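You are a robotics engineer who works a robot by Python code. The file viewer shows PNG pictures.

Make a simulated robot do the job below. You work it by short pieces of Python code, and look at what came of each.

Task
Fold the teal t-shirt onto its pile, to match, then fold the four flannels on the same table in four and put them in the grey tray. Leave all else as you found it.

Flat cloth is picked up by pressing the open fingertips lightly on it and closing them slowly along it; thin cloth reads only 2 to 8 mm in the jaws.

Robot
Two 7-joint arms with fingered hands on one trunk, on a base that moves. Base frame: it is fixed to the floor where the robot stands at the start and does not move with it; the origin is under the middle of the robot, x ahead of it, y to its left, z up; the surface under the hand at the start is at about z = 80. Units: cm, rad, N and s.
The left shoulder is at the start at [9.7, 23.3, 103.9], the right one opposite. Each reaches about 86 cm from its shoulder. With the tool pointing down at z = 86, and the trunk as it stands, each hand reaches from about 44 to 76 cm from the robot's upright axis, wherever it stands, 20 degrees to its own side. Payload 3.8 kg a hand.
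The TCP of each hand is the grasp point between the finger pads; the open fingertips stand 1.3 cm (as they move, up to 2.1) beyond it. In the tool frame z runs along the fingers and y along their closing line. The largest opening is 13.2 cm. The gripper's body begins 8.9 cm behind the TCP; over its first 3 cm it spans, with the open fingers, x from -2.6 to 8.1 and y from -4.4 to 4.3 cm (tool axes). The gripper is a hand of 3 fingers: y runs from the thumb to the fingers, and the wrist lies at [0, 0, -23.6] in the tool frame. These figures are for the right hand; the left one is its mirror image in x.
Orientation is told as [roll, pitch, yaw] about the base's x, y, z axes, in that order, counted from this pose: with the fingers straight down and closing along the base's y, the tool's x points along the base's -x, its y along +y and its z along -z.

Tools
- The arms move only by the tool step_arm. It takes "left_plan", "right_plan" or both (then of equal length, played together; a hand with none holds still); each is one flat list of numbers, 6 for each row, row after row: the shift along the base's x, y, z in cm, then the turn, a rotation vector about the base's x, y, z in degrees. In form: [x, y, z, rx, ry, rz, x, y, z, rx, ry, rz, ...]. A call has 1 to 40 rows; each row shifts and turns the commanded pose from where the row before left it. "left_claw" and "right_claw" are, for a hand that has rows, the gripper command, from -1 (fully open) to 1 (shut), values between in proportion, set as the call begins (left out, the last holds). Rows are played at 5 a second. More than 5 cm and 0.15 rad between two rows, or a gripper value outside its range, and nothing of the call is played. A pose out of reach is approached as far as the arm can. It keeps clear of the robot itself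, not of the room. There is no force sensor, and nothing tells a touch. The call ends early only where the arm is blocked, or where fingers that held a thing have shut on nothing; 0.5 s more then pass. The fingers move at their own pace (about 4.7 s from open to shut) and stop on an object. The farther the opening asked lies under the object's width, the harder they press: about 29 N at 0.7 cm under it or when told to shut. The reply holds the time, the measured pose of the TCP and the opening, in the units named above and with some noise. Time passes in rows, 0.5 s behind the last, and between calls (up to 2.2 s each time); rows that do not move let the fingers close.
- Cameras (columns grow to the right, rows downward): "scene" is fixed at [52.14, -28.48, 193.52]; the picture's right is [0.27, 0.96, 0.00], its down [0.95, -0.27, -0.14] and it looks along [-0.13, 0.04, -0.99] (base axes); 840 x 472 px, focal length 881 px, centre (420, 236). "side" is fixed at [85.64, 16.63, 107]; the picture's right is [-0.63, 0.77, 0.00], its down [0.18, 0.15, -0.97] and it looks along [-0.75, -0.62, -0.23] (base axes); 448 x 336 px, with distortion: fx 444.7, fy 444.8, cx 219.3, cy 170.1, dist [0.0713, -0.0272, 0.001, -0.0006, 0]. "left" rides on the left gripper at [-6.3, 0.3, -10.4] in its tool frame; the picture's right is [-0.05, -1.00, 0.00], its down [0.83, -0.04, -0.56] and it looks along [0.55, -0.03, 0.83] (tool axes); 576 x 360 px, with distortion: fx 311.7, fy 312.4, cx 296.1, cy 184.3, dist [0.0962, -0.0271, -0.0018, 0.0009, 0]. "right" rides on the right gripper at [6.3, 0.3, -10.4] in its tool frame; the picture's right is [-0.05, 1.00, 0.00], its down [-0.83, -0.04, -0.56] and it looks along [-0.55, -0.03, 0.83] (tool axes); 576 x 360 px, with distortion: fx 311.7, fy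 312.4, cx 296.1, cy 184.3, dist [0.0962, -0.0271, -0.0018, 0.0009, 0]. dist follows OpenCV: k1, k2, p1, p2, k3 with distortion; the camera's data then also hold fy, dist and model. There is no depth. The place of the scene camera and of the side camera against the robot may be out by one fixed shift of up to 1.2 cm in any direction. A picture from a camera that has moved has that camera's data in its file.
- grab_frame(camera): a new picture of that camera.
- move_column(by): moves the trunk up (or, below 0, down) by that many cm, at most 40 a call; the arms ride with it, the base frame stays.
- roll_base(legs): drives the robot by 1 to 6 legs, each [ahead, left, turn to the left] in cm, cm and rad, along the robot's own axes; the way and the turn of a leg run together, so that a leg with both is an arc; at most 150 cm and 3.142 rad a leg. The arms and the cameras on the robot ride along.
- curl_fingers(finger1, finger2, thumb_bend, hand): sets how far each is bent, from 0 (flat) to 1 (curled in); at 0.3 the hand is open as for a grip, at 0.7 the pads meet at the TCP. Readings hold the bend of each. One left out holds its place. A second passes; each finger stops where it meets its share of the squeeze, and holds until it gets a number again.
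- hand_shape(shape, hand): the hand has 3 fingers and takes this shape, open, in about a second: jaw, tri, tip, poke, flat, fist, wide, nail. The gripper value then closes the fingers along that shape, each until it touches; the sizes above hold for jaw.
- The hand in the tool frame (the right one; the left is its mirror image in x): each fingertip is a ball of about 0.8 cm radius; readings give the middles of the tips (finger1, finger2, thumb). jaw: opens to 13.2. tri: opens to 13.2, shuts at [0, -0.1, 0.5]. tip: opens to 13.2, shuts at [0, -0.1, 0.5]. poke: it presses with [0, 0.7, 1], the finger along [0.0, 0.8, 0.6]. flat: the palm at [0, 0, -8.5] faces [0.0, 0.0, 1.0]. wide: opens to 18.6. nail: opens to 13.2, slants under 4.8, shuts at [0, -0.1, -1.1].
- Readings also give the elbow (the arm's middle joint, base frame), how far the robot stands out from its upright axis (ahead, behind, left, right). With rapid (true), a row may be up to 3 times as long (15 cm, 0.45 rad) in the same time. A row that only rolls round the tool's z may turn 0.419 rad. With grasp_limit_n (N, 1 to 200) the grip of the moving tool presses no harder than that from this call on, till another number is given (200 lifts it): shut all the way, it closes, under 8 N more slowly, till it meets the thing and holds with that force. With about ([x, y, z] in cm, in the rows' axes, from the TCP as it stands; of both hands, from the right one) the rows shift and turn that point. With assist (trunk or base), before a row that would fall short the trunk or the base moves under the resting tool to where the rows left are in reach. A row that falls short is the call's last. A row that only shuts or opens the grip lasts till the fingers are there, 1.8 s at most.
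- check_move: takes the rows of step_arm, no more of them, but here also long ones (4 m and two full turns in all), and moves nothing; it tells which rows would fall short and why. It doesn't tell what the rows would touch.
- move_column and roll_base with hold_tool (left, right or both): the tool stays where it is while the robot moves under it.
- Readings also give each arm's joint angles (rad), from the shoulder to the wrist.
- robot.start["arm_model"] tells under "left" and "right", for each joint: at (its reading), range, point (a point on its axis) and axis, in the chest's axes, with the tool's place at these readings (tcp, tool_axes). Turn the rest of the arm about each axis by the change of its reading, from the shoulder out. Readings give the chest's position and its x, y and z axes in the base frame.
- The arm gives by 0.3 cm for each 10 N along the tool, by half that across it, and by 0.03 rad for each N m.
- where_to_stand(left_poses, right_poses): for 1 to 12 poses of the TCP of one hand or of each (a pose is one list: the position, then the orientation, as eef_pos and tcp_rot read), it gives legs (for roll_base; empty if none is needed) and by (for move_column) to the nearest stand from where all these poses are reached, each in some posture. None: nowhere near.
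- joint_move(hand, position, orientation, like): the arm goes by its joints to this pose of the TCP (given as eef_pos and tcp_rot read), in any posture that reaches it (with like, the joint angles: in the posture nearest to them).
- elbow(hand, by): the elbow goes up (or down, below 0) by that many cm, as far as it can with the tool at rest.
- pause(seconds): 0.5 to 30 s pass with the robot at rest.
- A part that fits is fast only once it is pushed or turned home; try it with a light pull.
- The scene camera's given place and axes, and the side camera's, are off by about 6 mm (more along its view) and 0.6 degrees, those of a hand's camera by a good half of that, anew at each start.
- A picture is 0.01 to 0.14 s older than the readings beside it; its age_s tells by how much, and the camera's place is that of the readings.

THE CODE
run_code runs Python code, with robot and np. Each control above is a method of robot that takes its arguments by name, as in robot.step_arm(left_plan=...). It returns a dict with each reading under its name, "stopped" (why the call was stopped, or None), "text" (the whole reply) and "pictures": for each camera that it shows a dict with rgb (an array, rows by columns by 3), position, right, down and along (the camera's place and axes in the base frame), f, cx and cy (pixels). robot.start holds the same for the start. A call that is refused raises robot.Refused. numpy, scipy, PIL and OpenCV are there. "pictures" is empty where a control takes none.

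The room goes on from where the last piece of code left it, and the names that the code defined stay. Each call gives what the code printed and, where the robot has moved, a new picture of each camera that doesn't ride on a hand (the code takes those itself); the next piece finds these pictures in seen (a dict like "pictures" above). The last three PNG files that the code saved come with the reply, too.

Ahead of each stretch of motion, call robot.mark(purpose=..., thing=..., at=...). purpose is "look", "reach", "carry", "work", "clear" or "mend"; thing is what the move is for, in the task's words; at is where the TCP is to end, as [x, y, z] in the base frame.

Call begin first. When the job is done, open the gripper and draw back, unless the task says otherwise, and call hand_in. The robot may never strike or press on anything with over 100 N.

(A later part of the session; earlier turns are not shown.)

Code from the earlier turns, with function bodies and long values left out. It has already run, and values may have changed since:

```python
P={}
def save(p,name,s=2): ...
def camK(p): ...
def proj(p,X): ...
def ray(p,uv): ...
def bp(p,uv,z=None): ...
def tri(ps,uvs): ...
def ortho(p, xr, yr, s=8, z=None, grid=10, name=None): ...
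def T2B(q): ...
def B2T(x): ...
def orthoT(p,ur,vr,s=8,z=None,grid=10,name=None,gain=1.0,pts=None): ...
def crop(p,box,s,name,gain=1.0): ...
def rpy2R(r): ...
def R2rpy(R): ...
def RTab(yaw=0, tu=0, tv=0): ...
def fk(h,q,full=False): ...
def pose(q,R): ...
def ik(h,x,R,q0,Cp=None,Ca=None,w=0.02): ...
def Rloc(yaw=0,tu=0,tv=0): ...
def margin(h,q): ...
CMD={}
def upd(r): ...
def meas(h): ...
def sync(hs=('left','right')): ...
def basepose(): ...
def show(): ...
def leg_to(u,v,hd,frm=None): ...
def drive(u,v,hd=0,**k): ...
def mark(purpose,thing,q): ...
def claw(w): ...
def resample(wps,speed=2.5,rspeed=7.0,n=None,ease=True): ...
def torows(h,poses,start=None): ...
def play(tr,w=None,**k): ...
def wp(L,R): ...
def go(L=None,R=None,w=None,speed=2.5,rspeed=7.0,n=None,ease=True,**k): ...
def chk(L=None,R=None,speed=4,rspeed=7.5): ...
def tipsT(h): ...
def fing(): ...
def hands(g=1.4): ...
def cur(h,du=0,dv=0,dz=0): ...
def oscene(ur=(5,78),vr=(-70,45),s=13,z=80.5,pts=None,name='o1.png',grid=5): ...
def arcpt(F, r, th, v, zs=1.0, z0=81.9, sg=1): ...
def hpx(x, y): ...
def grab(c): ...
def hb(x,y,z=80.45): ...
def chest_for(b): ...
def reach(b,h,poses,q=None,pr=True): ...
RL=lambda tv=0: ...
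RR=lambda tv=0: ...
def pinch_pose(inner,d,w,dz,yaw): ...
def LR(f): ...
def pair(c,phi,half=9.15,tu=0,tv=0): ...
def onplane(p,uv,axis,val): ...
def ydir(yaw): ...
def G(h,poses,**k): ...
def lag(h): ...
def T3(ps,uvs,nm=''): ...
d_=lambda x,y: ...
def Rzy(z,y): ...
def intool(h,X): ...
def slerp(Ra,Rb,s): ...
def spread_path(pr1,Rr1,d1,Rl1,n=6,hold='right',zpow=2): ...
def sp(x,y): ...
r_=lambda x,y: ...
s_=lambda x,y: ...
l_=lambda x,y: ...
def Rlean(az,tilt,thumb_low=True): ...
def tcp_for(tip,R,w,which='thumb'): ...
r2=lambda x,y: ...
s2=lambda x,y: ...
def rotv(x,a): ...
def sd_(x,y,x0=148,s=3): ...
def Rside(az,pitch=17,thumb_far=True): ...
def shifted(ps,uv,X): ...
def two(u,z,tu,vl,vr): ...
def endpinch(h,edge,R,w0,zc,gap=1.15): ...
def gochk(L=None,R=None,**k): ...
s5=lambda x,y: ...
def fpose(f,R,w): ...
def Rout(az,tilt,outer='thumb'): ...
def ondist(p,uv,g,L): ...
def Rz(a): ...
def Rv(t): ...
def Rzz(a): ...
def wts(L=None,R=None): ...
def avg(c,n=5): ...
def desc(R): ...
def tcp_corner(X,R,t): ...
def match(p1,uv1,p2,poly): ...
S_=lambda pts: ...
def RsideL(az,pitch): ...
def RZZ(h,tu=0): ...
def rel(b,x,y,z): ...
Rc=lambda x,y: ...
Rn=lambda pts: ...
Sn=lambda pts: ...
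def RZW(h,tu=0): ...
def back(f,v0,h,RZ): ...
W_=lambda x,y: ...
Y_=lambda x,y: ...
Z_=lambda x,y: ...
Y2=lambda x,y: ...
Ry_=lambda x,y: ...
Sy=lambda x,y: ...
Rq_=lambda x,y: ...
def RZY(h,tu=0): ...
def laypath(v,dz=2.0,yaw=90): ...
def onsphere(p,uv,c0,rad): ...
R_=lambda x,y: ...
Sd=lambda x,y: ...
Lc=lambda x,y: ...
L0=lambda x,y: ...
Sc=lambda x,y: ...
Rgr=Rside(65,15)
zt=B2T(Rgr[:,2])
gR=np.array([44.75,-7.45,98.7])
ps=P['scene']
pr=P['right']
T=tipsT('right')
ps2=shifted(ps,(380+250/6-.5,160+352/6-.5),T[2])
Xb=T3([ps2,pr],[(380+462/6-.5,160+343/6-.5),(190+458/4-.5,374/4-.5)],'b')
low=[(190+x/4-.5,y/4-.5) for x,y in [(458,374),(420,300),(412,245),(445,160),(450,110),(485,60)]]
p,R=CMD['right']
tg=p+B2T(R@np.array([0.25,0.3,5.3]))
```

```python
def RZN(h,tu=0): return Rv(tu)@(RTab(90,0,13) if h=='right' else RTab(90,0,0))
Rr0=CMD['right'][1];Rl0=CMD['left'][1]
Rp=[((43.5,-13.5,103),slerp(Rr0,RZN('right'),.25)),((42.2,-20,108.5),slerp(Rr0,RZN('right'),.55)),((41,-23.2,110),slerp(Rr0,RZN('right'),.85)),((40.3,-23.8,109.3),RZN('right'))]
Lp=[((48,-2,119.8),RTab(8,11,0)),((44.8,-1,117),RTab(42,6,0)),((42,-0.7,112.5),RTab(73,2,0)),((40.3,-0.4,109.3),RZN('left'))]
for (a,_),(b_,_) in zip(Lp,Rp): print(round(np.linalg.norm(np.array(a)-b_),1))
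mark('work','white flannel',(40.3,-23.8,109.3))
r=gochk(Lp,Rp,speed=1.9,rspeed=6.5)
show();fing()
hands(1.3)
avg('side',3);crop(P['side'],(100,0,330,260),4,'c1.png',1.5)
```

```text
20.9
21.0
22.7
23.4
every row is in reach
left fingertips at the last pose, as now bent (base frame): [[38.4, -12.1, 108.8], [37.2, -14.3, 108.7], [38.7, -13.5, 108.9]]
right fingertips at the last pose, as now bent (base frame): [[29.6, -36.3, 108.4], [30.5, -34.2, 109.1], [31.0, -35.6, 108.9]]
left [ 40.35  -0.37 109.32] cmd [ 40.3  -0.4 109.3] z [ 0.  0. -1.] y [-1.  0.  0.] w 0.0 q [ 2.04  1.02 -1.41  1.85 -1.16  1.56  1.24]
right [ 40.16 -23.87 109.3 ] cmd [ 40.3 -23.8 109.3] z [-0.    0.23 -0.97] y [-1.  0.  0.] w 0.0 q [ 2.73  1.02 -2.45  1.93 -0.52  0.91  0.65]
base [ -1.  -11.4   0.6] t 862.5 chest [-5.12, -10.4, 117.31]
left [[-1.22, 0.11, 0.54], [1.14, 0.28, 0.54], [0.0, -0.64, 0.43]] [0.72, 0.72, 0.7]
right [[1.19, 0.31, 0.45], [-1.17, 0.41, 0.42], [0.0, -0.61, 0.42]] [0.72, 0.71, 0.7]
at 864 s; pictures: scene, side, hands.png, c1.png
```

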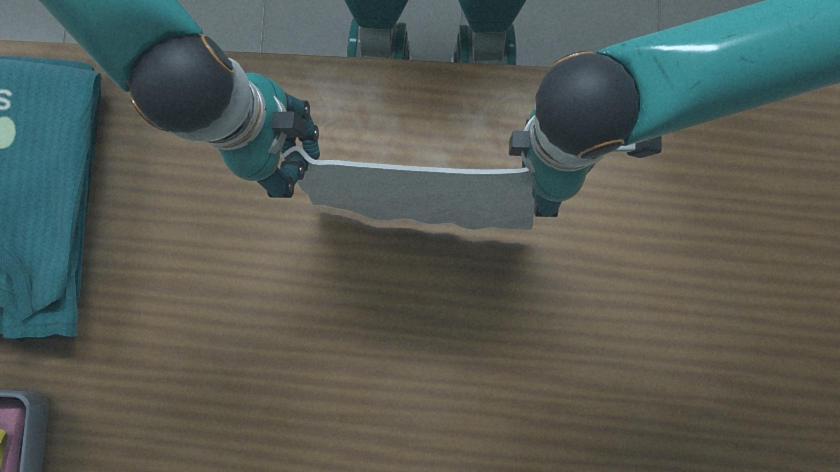

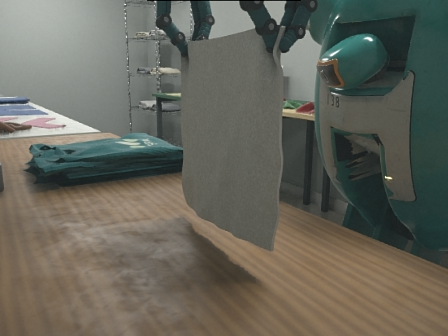

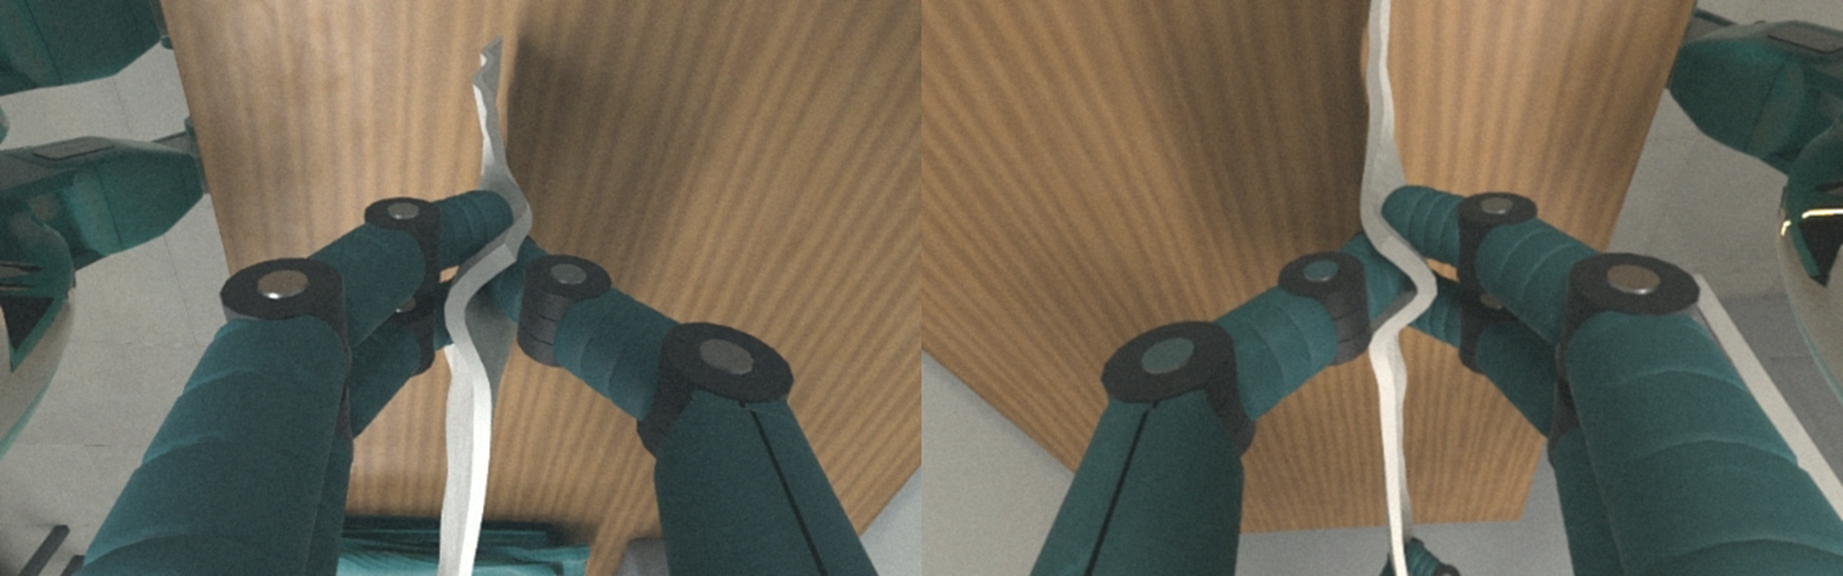

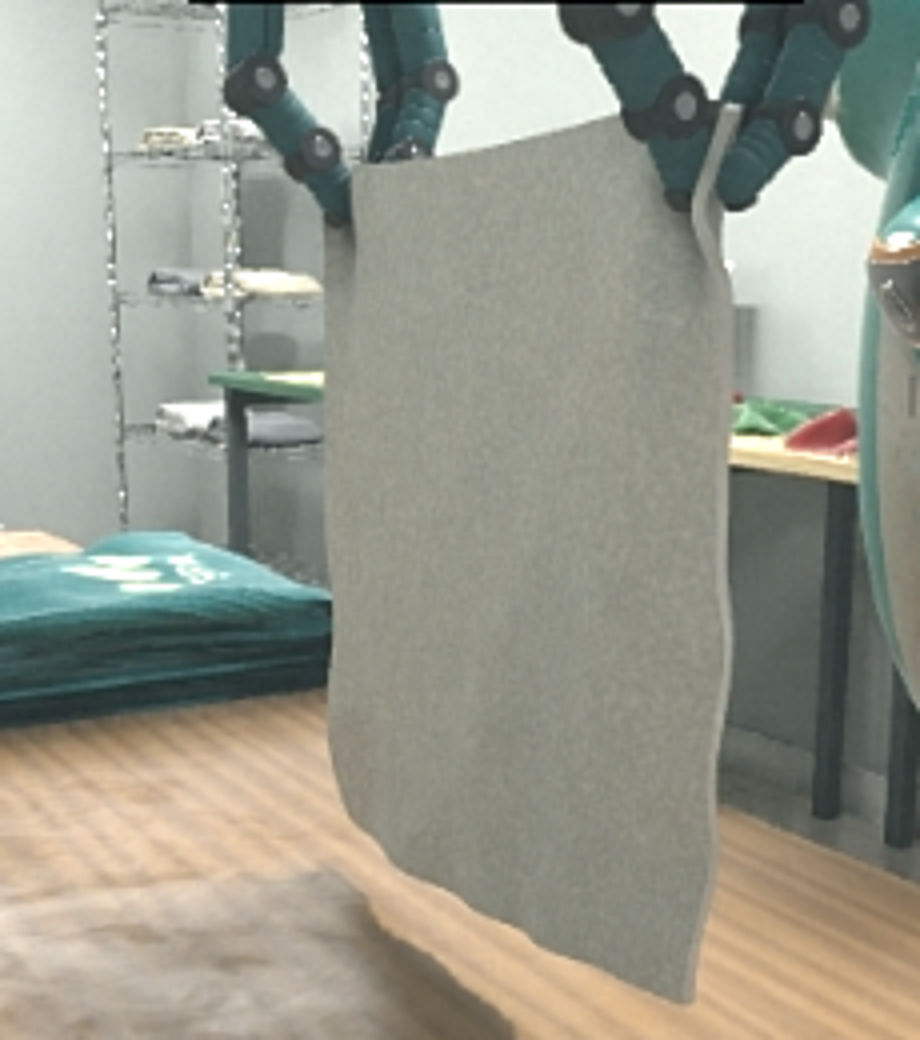

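```python
avg('scene',3);ps,pd=P['scene'],P['side']
crop(ps,(270,130,570,250),5,'c2.png',1.6)
T3([ps,pd],[(532,228.5),(271,249.5)],'bl')
T3([ps,pd],[(313,204),(186,203.5)],'br')
T3([ps,pd],[(420,222),(222,226)],'mid?')
print('top l',onplane(pd,(100+730/4-.5,105/4-.5),0,40.0),'top r',onplane(pd,(100+355/4-.5,166/4-.5),0,40.3))
print('thumb l',onplane(pd,(100+680/4-.5,185/4-.5),0,41.0),tipsT('left')[2].round(1),'thumb r',onplane(pd,(100+340/4-.5,205/4-.5),0,40.8),tipsT('right')[2].round(1))
T3([ps,P['right']],[(281,152),hpx(1378,232)[1]],'top r corner')
vl,vr=-0.4,-23.8
z1=[(42.3,107.3),(45.9,105.5),(50.8,100.2),(56.8,93.3)]
chk([((u,vl,z),RZN('left')) for u,z in z1],[((u,vr,z),RZN('right')) for u,z in z1]);
```

```text
bl [42.   2.  84.3] [0.33 0.33]
br [ 39.9 -25.7  82.5] [0.14 0.14]
mid? [ 41.3 -11.8  82.8] [0.17 0.17]
top l [ 40.   -0.2 111.5] top r [ 40.3 -23.3 110.7]
thumb l [ 41.   -1.2 109.2] [ 41.   -0.4 108.9] thumb r [ 40.8 -23.7 109.2] [ 40.8 -23.8 108.9]
top r corner [ 39.9 -25.6 110.1] [0.46 0.46]
every row is in reach
left fingertips at the last pose, as now bent (base frame): [[53.9, -17.4, 92.8], [53.0, -19.6, 92.8], [54.3, -18.8, 92.9]]
right fingertips at the last pose, as now bent (base frame): [[45.4, -41.7, 92.5], [46.1, -39.5, 93.0], [46.6, -40.9, 92.9]]
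at 864 s; pictures: scene, side, c2.png
```

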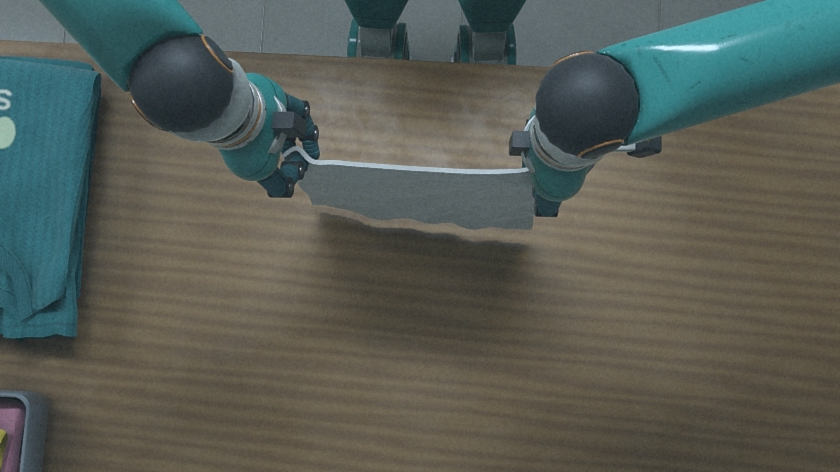

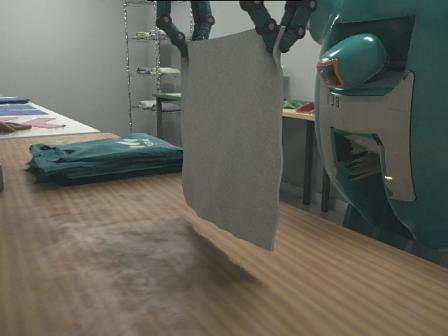

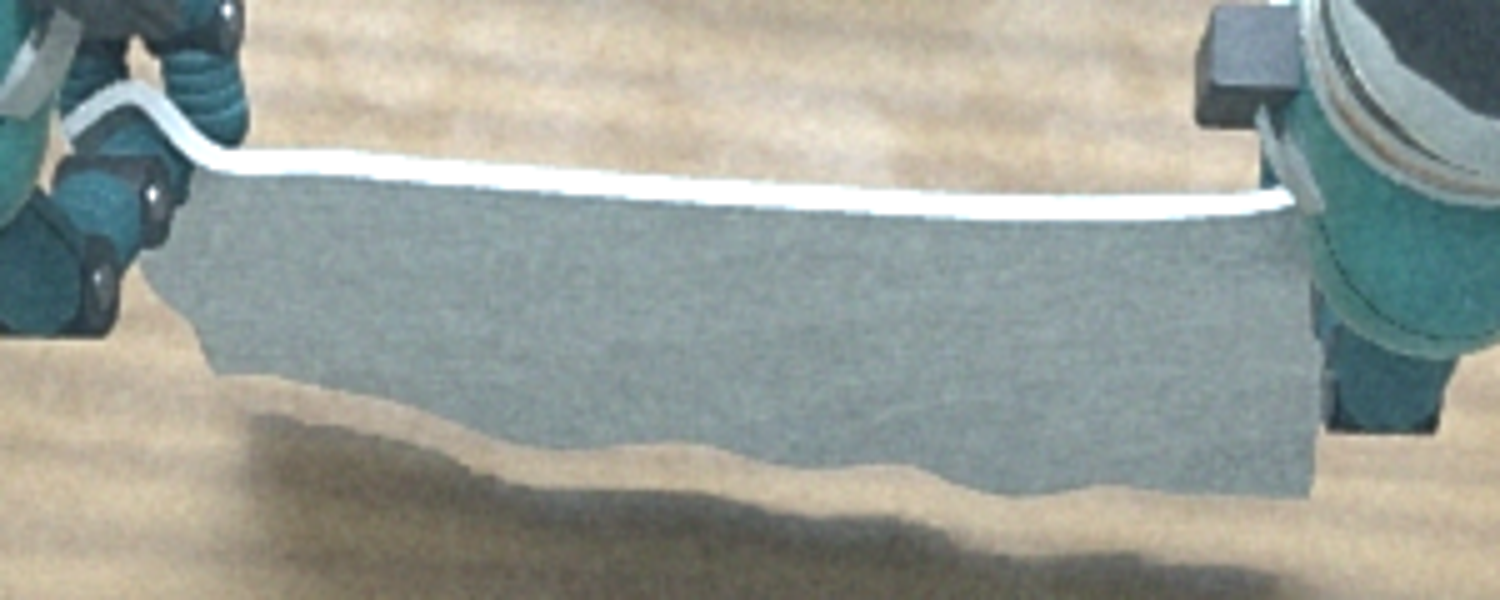

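```python
hands(1.3)
grab('scene');crop(P['scene'],(270,130,570,250),5,'c2.png',1.6)
print(hb(495,42,84.0))
```

```text
[41.51  1.44 84.  ]
at 864 s; pictures: hands.png, c2.png
```

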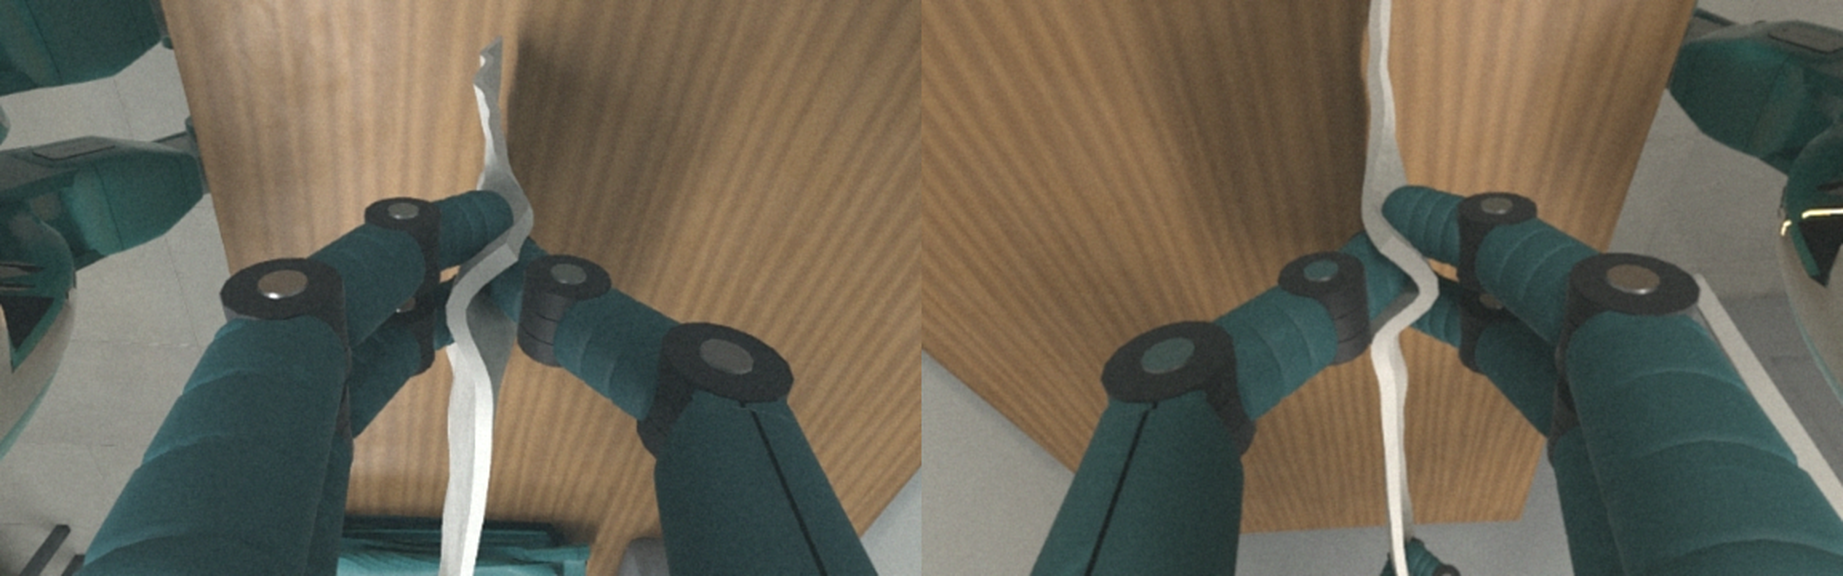

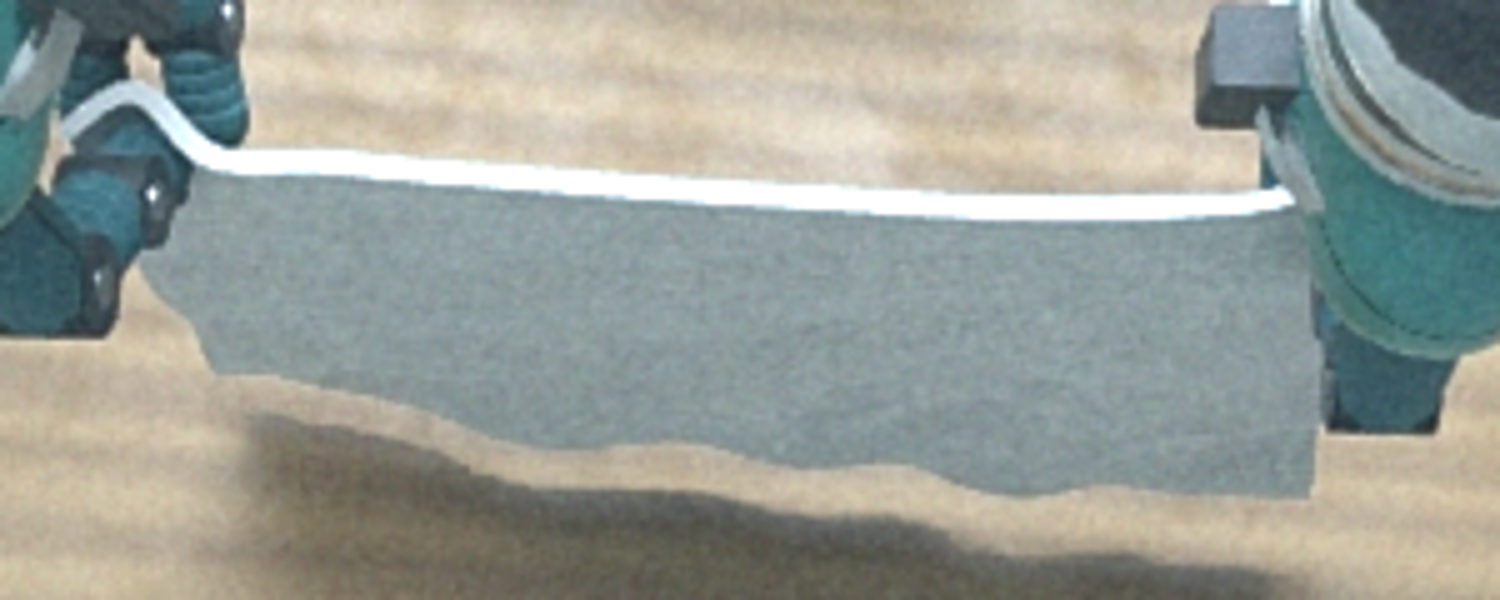

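```python
zR=[(42.0,107.4),(45.8,105.5),(51.2,100.2),(57.3,93.5)]
zL=[(40.8,106.1),(44.9,104.3),(50.8,99.2),(57.3,92.7)]
mark('work','white flannel',(57.3,vr,93.5))
r=gochk([((u,vl,z),RZN('left')) for u,z in zL],[((u,vr,z),RZN('right')) for u,z in zR],speed=1.7,rspeed=5)
show();fing()
hands(1.3)
oscene((30,68),(-35,12),s=20)
```

```text
every row is in reach
left fingertips at the last pose, as now bent (base frame): [[54.4, -17.5, 92.2], [53.5, -19.8, 92.2], [54.8, -18.9, 92.3]]
right fingertips at the last pose, as now bent (base frame): [[45.9, -41.9, 92.7], [46.6, -39.6, 93.2], [47.1, -41.1, 93.1]]
left [57.32 -0.39 92.76] cmd [57.3 -0.4 92.7] z [-0. -0. -1.] y [-1.  0.  0.] w 0.0 q [ 1.76  0.64 -1.53  1.09 -1.38  1.4   0.78]
right [ 57.2  -23.96  93.47] cmd [ 57.3 -23.8  93.5] z [ 0.    0.22 -0.97] y [-1. -0. -0.] w 0.0 q [ 2.01  0.75 -2.11  1.2  -0.7   0.99  0.48]
base [ -1.  -11.4   0.6] t 867.7 chest [-5.09, -10.4, 117.27]
left [[-1.22, 0.11, 0.54], [1.14, 0.28, 0.54], [0.0, -0.64, 0.43]] [0.72, 0.72, 0.7]
right [[1.19, 0.31, 0.45], [-1.17, 0.41, 0.42], [0.0, -0.61, 0.42]] [0.72, 0.71, 0.7]
at 868 s; pictures: scene, side, hands.png, o1.png
```

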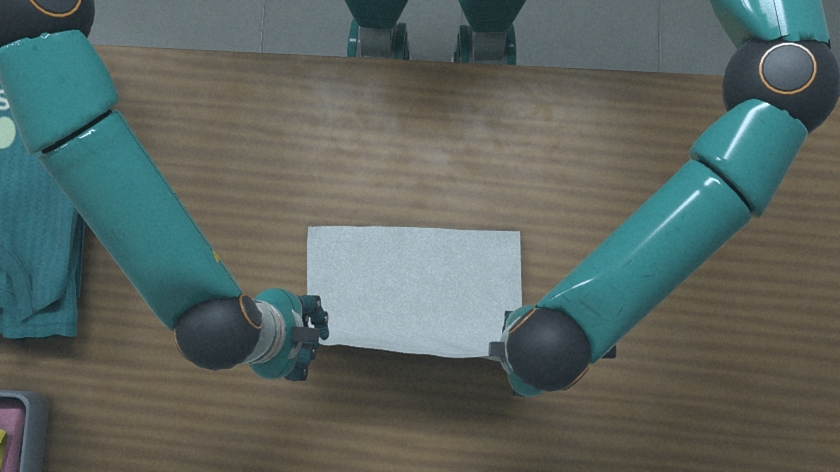

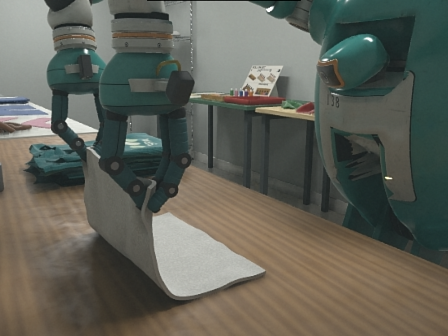

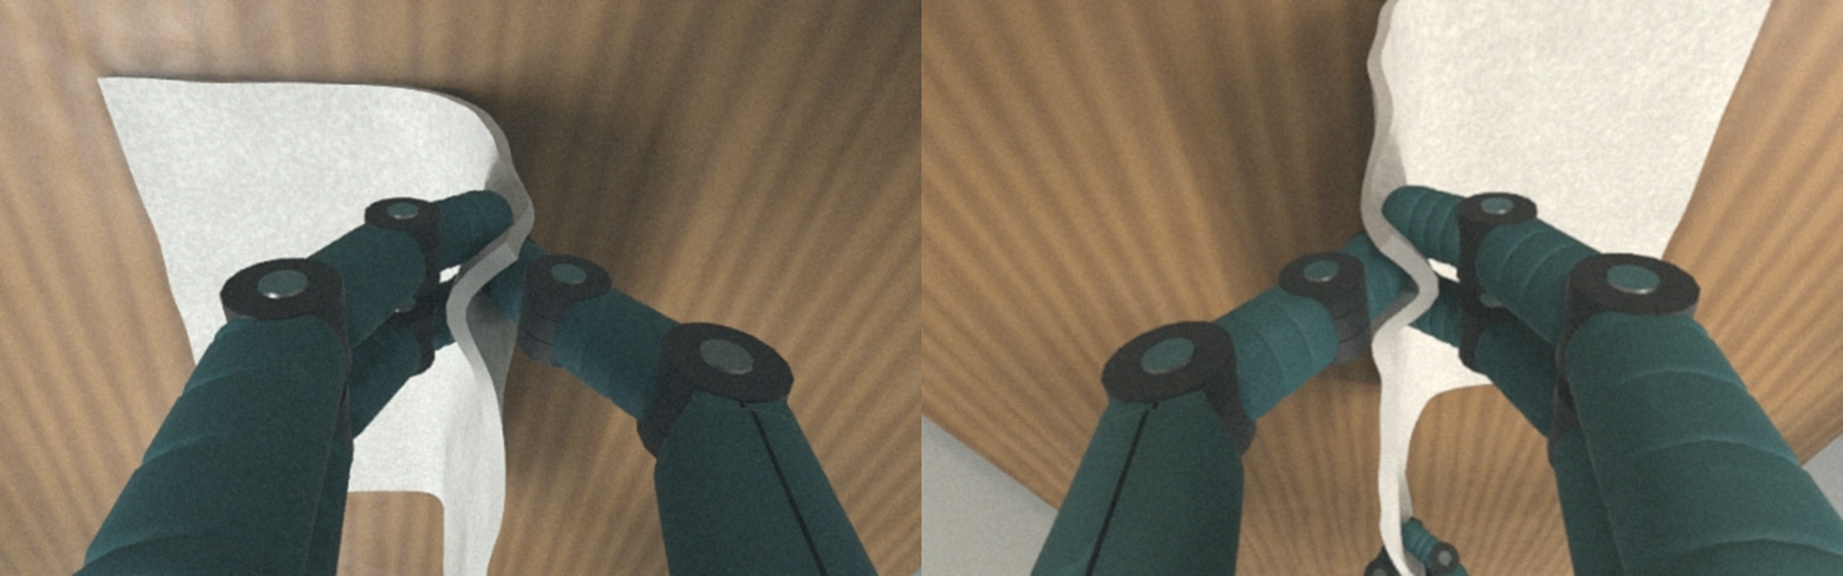

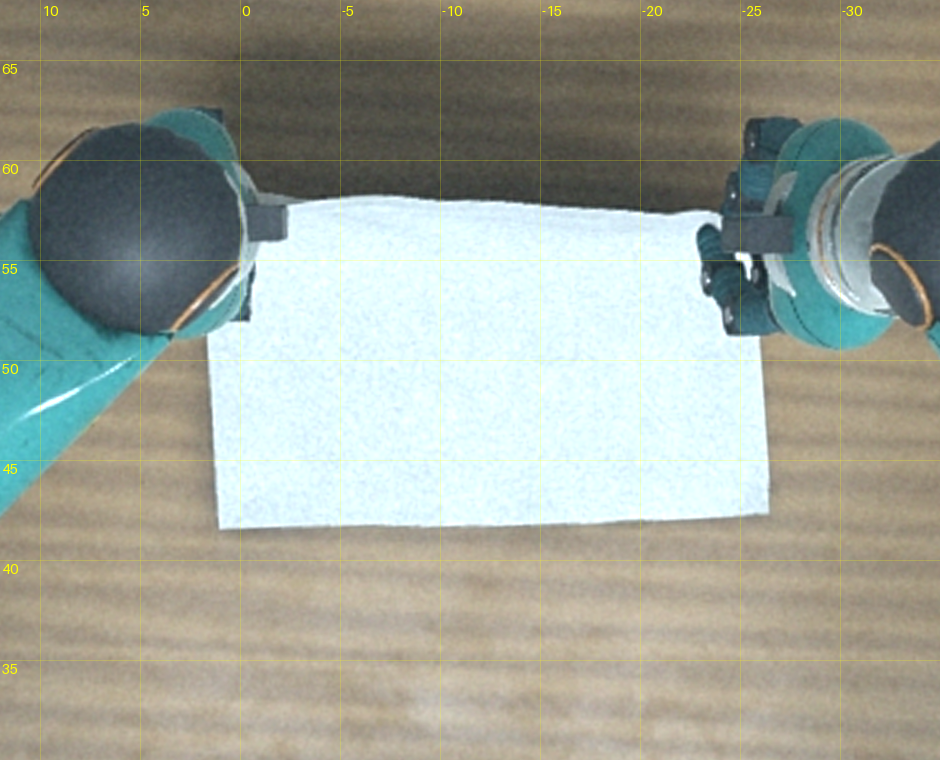

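```python
print(hb(98,78,80.5))
fl=(45.2,-1.1,83.5);fr=(45.8,-24.65,83.4)
Lp=back(fl,vl,'left',RZN);Rp=back(fr,vr,'right',RZN)
Lp[0]=((Lp[0][0][0],Lp[0][0][1],92.3),Lp[0][1]);Lp[1]=((Lp[1][0][0],Lp[1][0][1],89.1),Lp[1][1])
mark('work','white flannel',fr)
r=gochk(Lp,Rp,speed=1.7,rspeed=5)
show();fing()
hands(1.2)
oscene((30,68),(-35,12),s=20)
```

```text
[41.96  0.67 80.5 ]
every row is in reach
left fingertips at the last pose, as now bent (base frame): [[42.9, -14.4, 83.0], [42.1, -16.7, 83.0], [43.2, -15.8, 83.5]]
right fingertips at the last pose, as now bent (base frame): [[35.1, -39.1, 82.6], [35.6, -36.8, 83.0], [36.1, -38.2, 83.3]]
left [45.2  -1.09 83.56] cmd [45.2 -1.1 83.5] z [ 0.5   0.   -0.87] y [-0.87 -0.   -0.5 ] w 0.0 q [ 1.61  0.82 -1.76  2.07 -2.38  1.2   1.86]
right [ 45.69 -24.71  83.37] cmd [ 45.8  -24.65  83.4 ] z [ 0.49  0.22 -0.84] y [-0.87  0.   -0.5 ] w 0.0 q [ 1.74  1.02 -2.04  2.13 -2.58  0.75  2.  ]
base [ -1.  -11.4   0.6] t 871.5 chest [-5.27, -10.34, 117.46]
left [[-1.22, 0.11, 0.54], [1.14, 0.28, 0.54], [0.01, -0.42, 0.38]] [0.72, 0.72, 0.7]
right [[1.2, 0.42, 0.6], [-1.17, 0.41, 0.42], [0.02, -0.48, 0.39]] [0.72, 0.71, 0.7]
at 872 s; pictures: scene, side, hands.png, o1.png
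```

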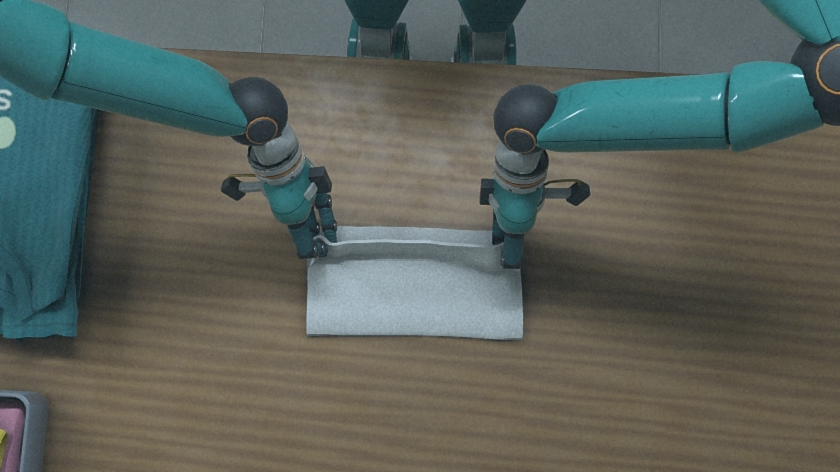

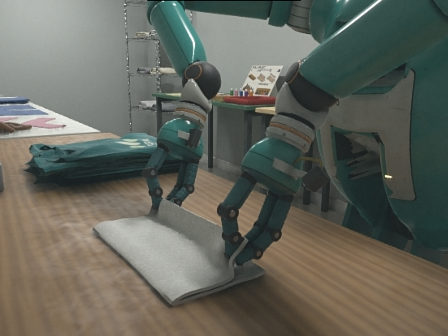

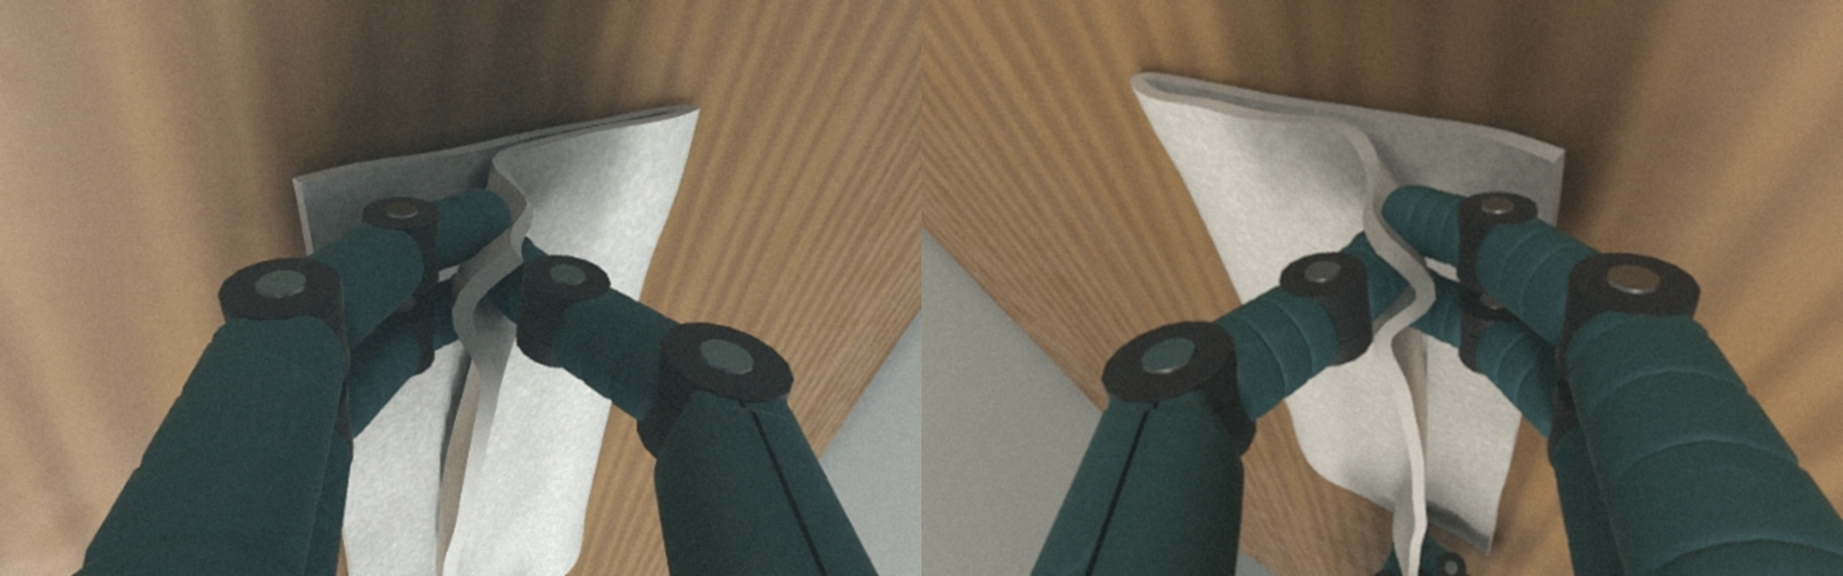

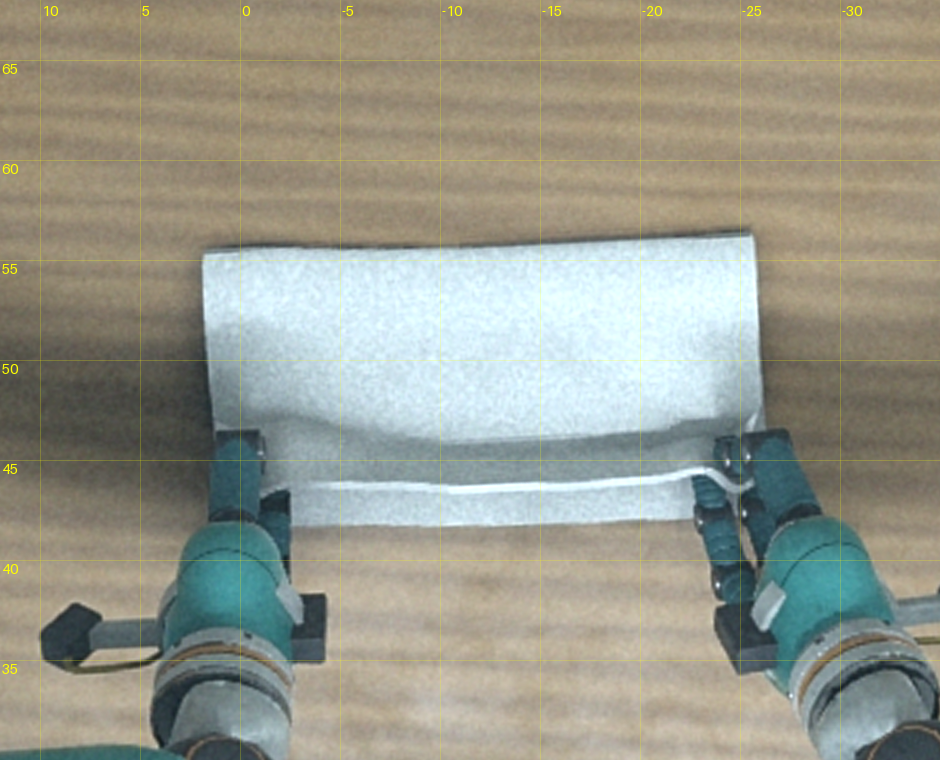

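```python
mark('clear','white flannel',cur('right',-3.5,0,3.6))
go([(cur('left',0,0,0.5),CMD['left'][1])],[(cur('right',0,0,0.6),CMD['right'][1])],w=3.5,n=5)
r=gochk([(cur('left',-3.3,0.3,2.8),RZN('left',28)),((40,6,92),RTab(80,22,-5))],[(cur('right',-3.3,0,2.8),RZN('right',28)),((41,-23,90),RTab(72,22,10))],speed=2.0)
show()
oscene((30,68),(-35,12),s=20)
hands(1.2)
```

```text
every row is in reach
left fingertips at the last pose, as now bent (base frame): [[38.4, -5.1, 90.6], [37.4, -7.2, 90.7], [42.2, -8.4, 92.7]]
right fingertips at the last pose, as now bent (base frame): [[29.0, -34.3, 88.4], [30.4, -32.4, 89.1], [33.5, -36.7, 90.4]]
left [40.    5.98 92.08] cmd [40.  6. 92.] z [ 0.38 -0.08 -0.92] y [-0.91  0.14 -0.39] w 3.57 q [ 1.78  1.24 -1.75  2.36 -2.06  1.06  1.49]
right [ 40.94 -23.03  89.99] cmd [ 41. -23.  90.] z [ 0.38  0.16 -0.91] y [-0.88  0.37 -0.3 ] w 3.66 q [ 1.92  1.06 -1.96  2.29 -2.15  0.89  2.23]
base [ -1.  -11.4   0.6] t 876.0 chest [-5.17, -10.37, 117.38]
at 876 s; pictures: scene, side, o1.png, hands.png
```

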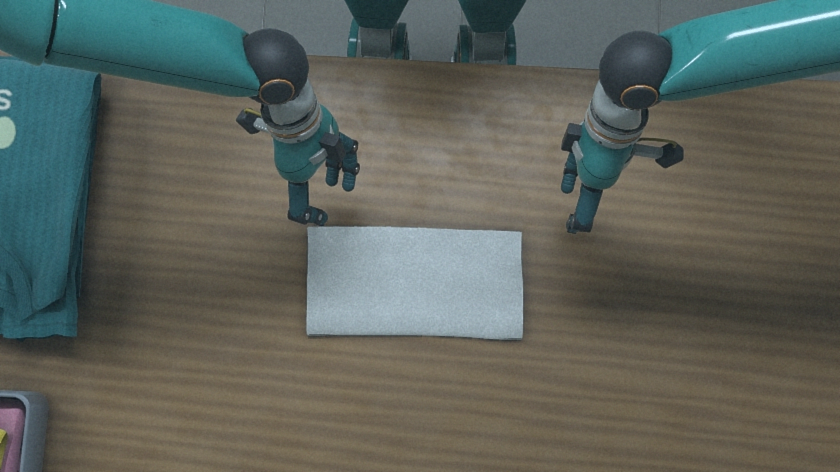

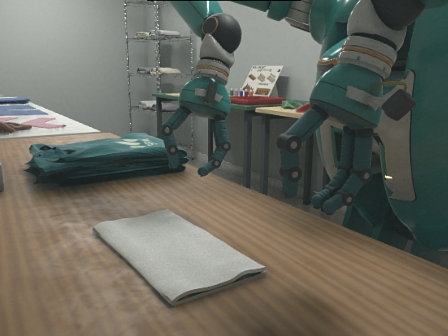

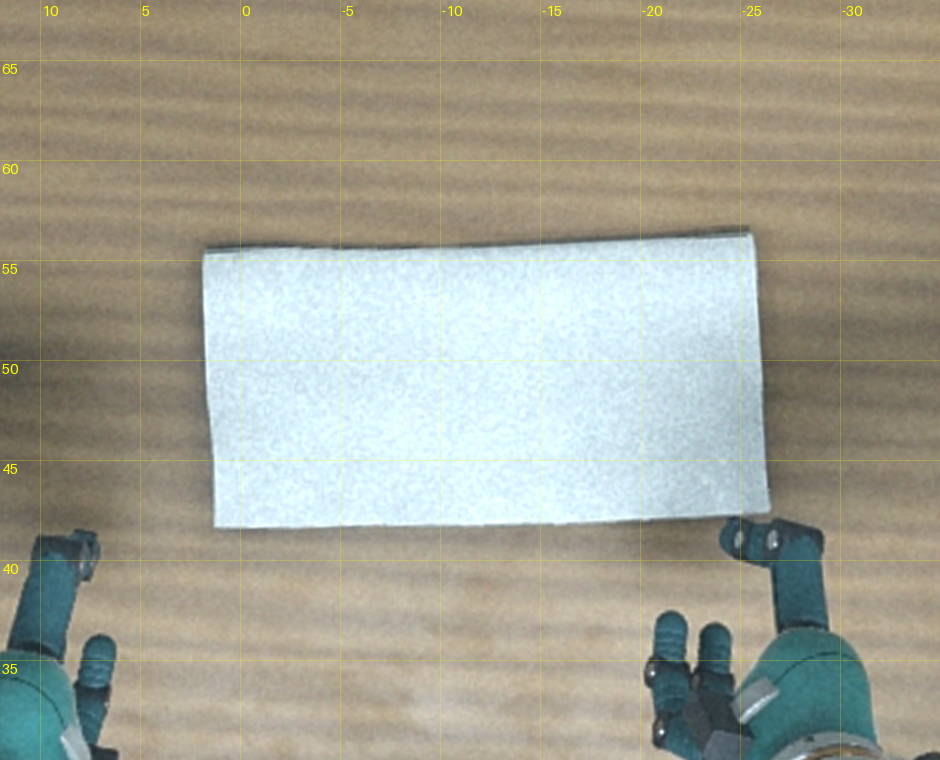

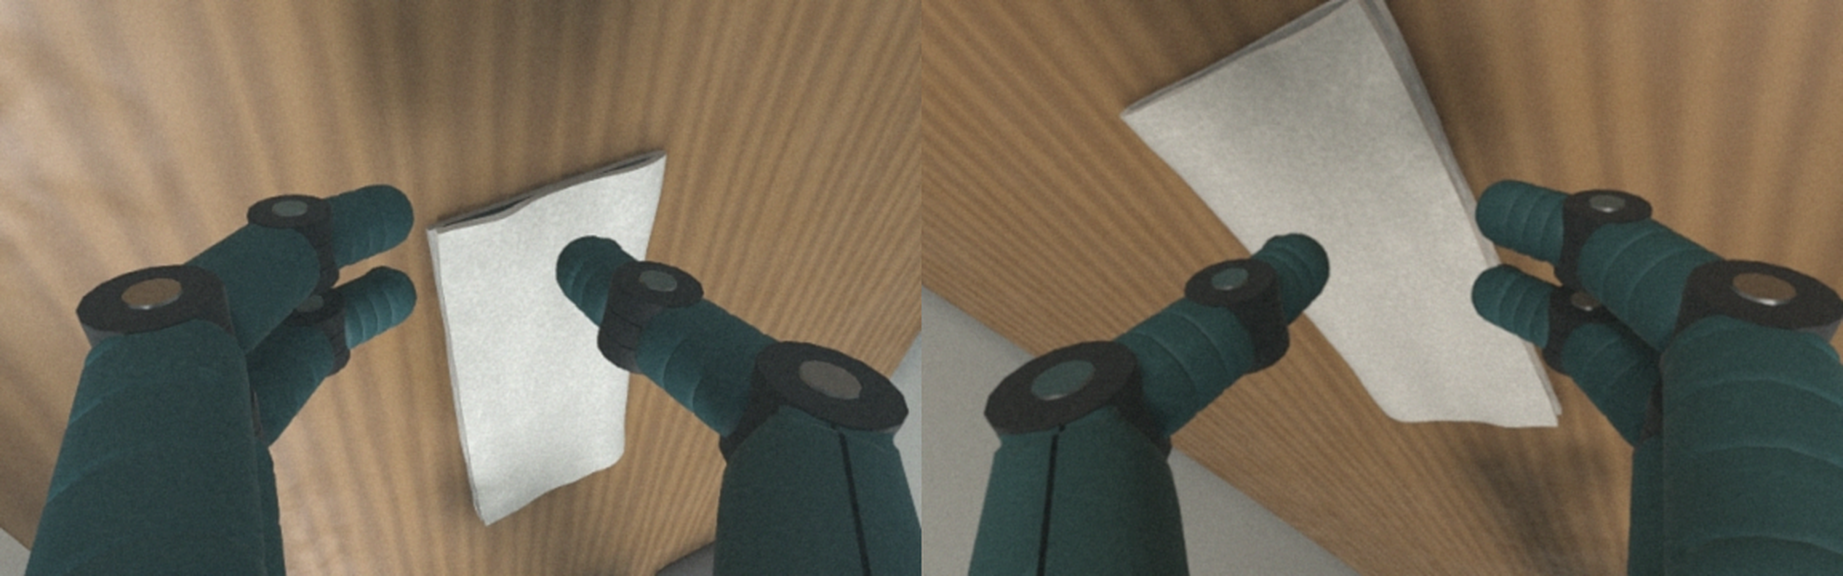

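```python
cw=np.array([49.4,-12.65]);Rp_=RTab(2.3)
mark('reach','white flannel',(cw[0],cw[1],81.8))
r=gochk([((41,10,98),RTab(75,18,-5)),((42,12,104),RTab(70,15,-5))],[((46,-17.5,89),RTab(35,10,4)),((cw[0],cw[1],86.0),Rp_)],w={'right':4.9},speed=2.5,rspeed=7.5)
show()
hands(1.2)
print(tipsT('right').round(2))
```

```text
every row is in reach
left fingertips at the last pose, as now bent (base frame): [[42.6, 0.3, 102.9], [41.2, -1.7, 102.9], [45.8, -3.8, 104.4]]
right fingertips at the last pose, as now bent (base frame): [[42.2, -25.0, 85.5], [44.5, -25.7, 85.5], [41.9, -30.4, 85.6]]
left [ 42.05  11.98 104.05] cmd [ 42.  12. 104.] z [ 0.26 -0.09 -0.96] y [-0.91  0.32 -0.27] w 3.57 q [ 2.02  1.48 -1.66  2.17 -1.44  1.19  0.74]
right [ 49.28 -12.73  86.01] cmd [ 49.4  -12.65  86.  ] z [-0. -0. -1.] y [-0.04  1.   -0.  ] w 4.95 q [ 1.81  0.52 -1.76  1.34 -1.34  1.15  2.67]
base [ -1.  -11.4   0.6] t 879.1 chest [-5.13, -10.38, 117.34]
[[ 47.95  -9.56  85.51]
 [ 50.37  -9.32  85.55]
 [ 49.44 -16.22  85.61]]
at 879 s; pictures: scene, side, hands.png
```

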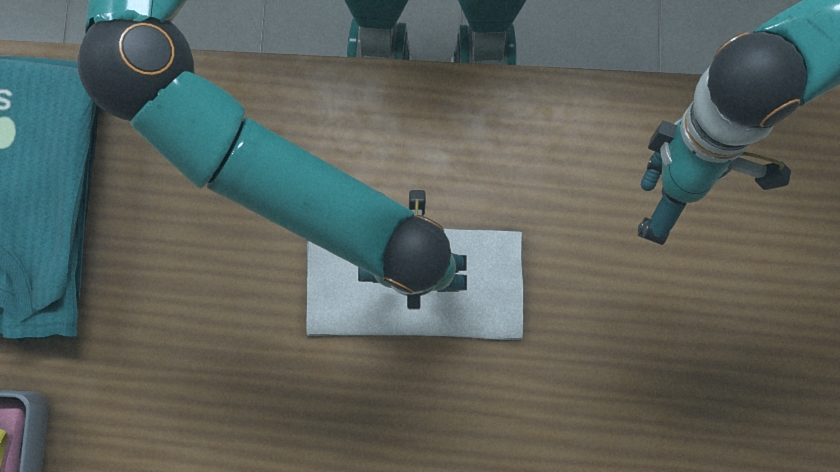

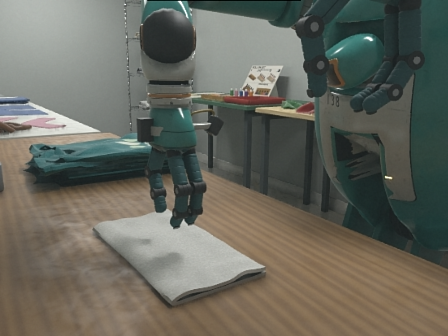

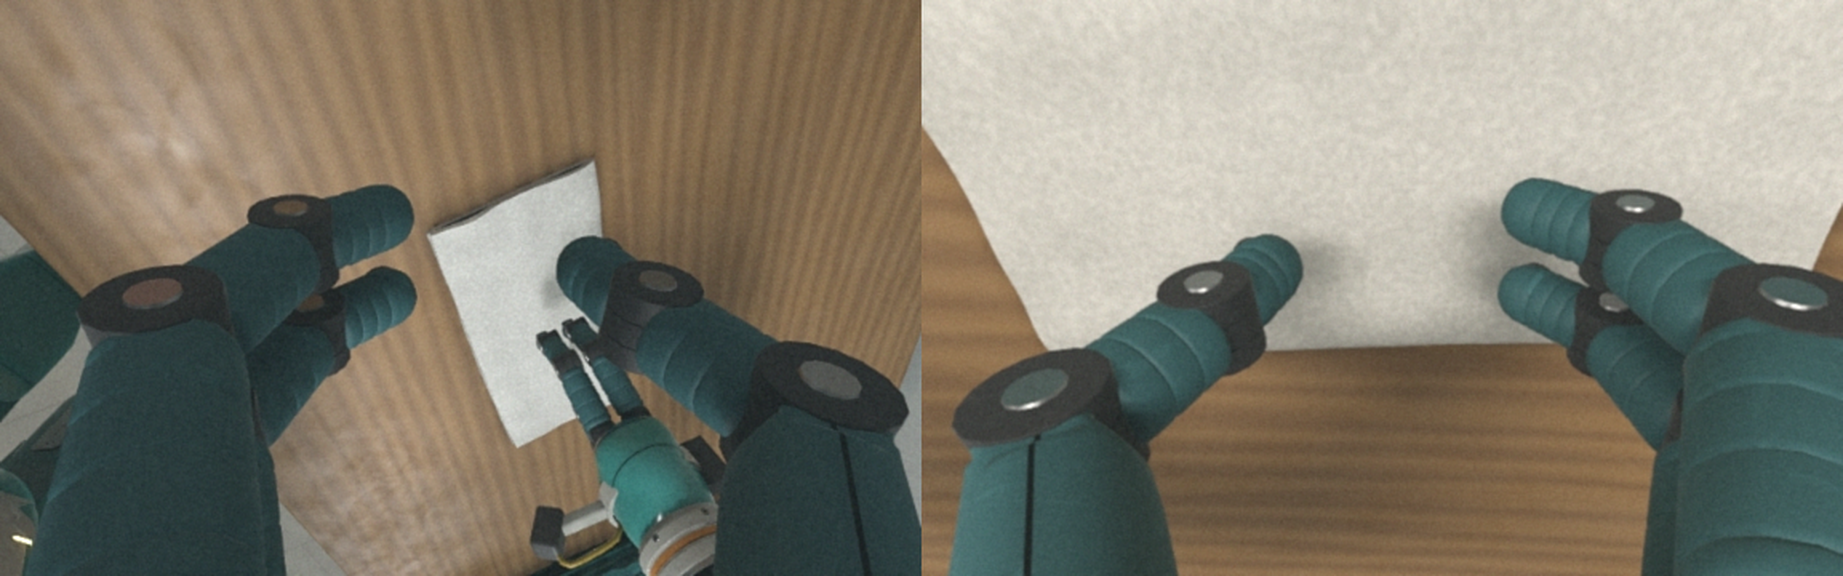

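```python
a=np.array([hb(*p,80.7) for p in [(925,132),(975,215),(1020,295),(1042,347)]]);b_=np.array([hb(*p,80.7) for p in [(1841,208),(1815,265)]])
print(a,b_,hb(1280,351,80.5),hb(1550,343,80.5))
ya=np.array([intool('right',x)[1] for x in a]);yb=np.array([intool('right',x)[1] for x in b_]);print(ya,yb)
off=(ya.mean()+yb.mean())/2-0.27;print('centre offset',off)
if abs(off)<0.7:
    p=meas('right')[0]
    cv_=CMD['right'][0][1]+off*0.7+0.05
    go(None,[((cw[0],cv_,81.55),Rp_)],speed=1.3)
    show()
    mark('work','white flannel',(cw[0],cv_,81.8))
    go(None,[CMD['right']],w={'right':0},n=10)
    show();fing()
    hands(1.2)
    avg('side',3);crop(P['side'],(80,200,300,320),5,'c3.png',1.5)
    oscene((35,62),(-30,8),s=22,z=80.6)
```

```text
[[ 47.55 -26.63  80.7 ]
 [ 50.2  -26.49  80.7 ]
 [ 53.34 -26.41  80.7 ]
 [ 55.77 -26.6   80.7 ]] [[50.2   1.64 80.7 ]
 [52.31  1.8  80.7 ]] [ 56.28 -17.51  80.5 ] [55.93 -6.49 80.5 ]
[-13.8 -13.8 -13.8 -14.1] [14.3 14.4]
centre offset -0.032500000000000195
left [ 42.02  11.99 104.06] cmd [ 42.  12. 104.] z [ 0.26 -0.08 -0.96] y [-0.91  0.32 -0.27] w 3.57 q [ 2.02  1.48 -1.66  2.17 -1.44  1.19  0.74]
right [ 49.31 -12.66  81.75] cmd [ 49.4  -12.62  81.55] z [ 0. -0. -1.] y [-0.05  1.   -0.  ] w 4.98 q [ 1.74  0.47 -1.78  1.29 -1.38  1.1   2.66]
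base [ -1.  -11.4   0.6] t 880.8 chest [-5.19, -10.36, 117.35]
left [ 42.01  11.97 104.09] cmd [ 42.  12. 104.] z [ 0.26 -0.08 -0.96] y [-0.91  0.32 -0.27] w 3.57 q [ 2.02  1.48 -1.66  2.17 -1.44  1.19  0.74]
right [ 49.36 -12.64  81.75] cmd [ 49.4  -12.62  81.55] z [ 0.  0. -1.] y [-0.04  1.   -0.  ] w 0.75 q [ 1.74  0.47 -1.78  1.29 -1.39  1.09  2.66]
base [ -1.  -11.4   0.6] t 885.3 chest [-5.19, -10.37, 117.34]
left [[-1.17, 2.68, 0.47], [1.15, 2.5, 0.5], [-0.03, -2.71, 0.47]] [0.59, 0.59, 0.59]
right [[1.19, 0.8, 0.39], [-1.21, 0.97, 0.46], [0.02, -1.11, 0.3]] [0.7, 0.7, 0.67]
at 885 s; pictures: scene, side, hands.png, c3.png, o1.png
```

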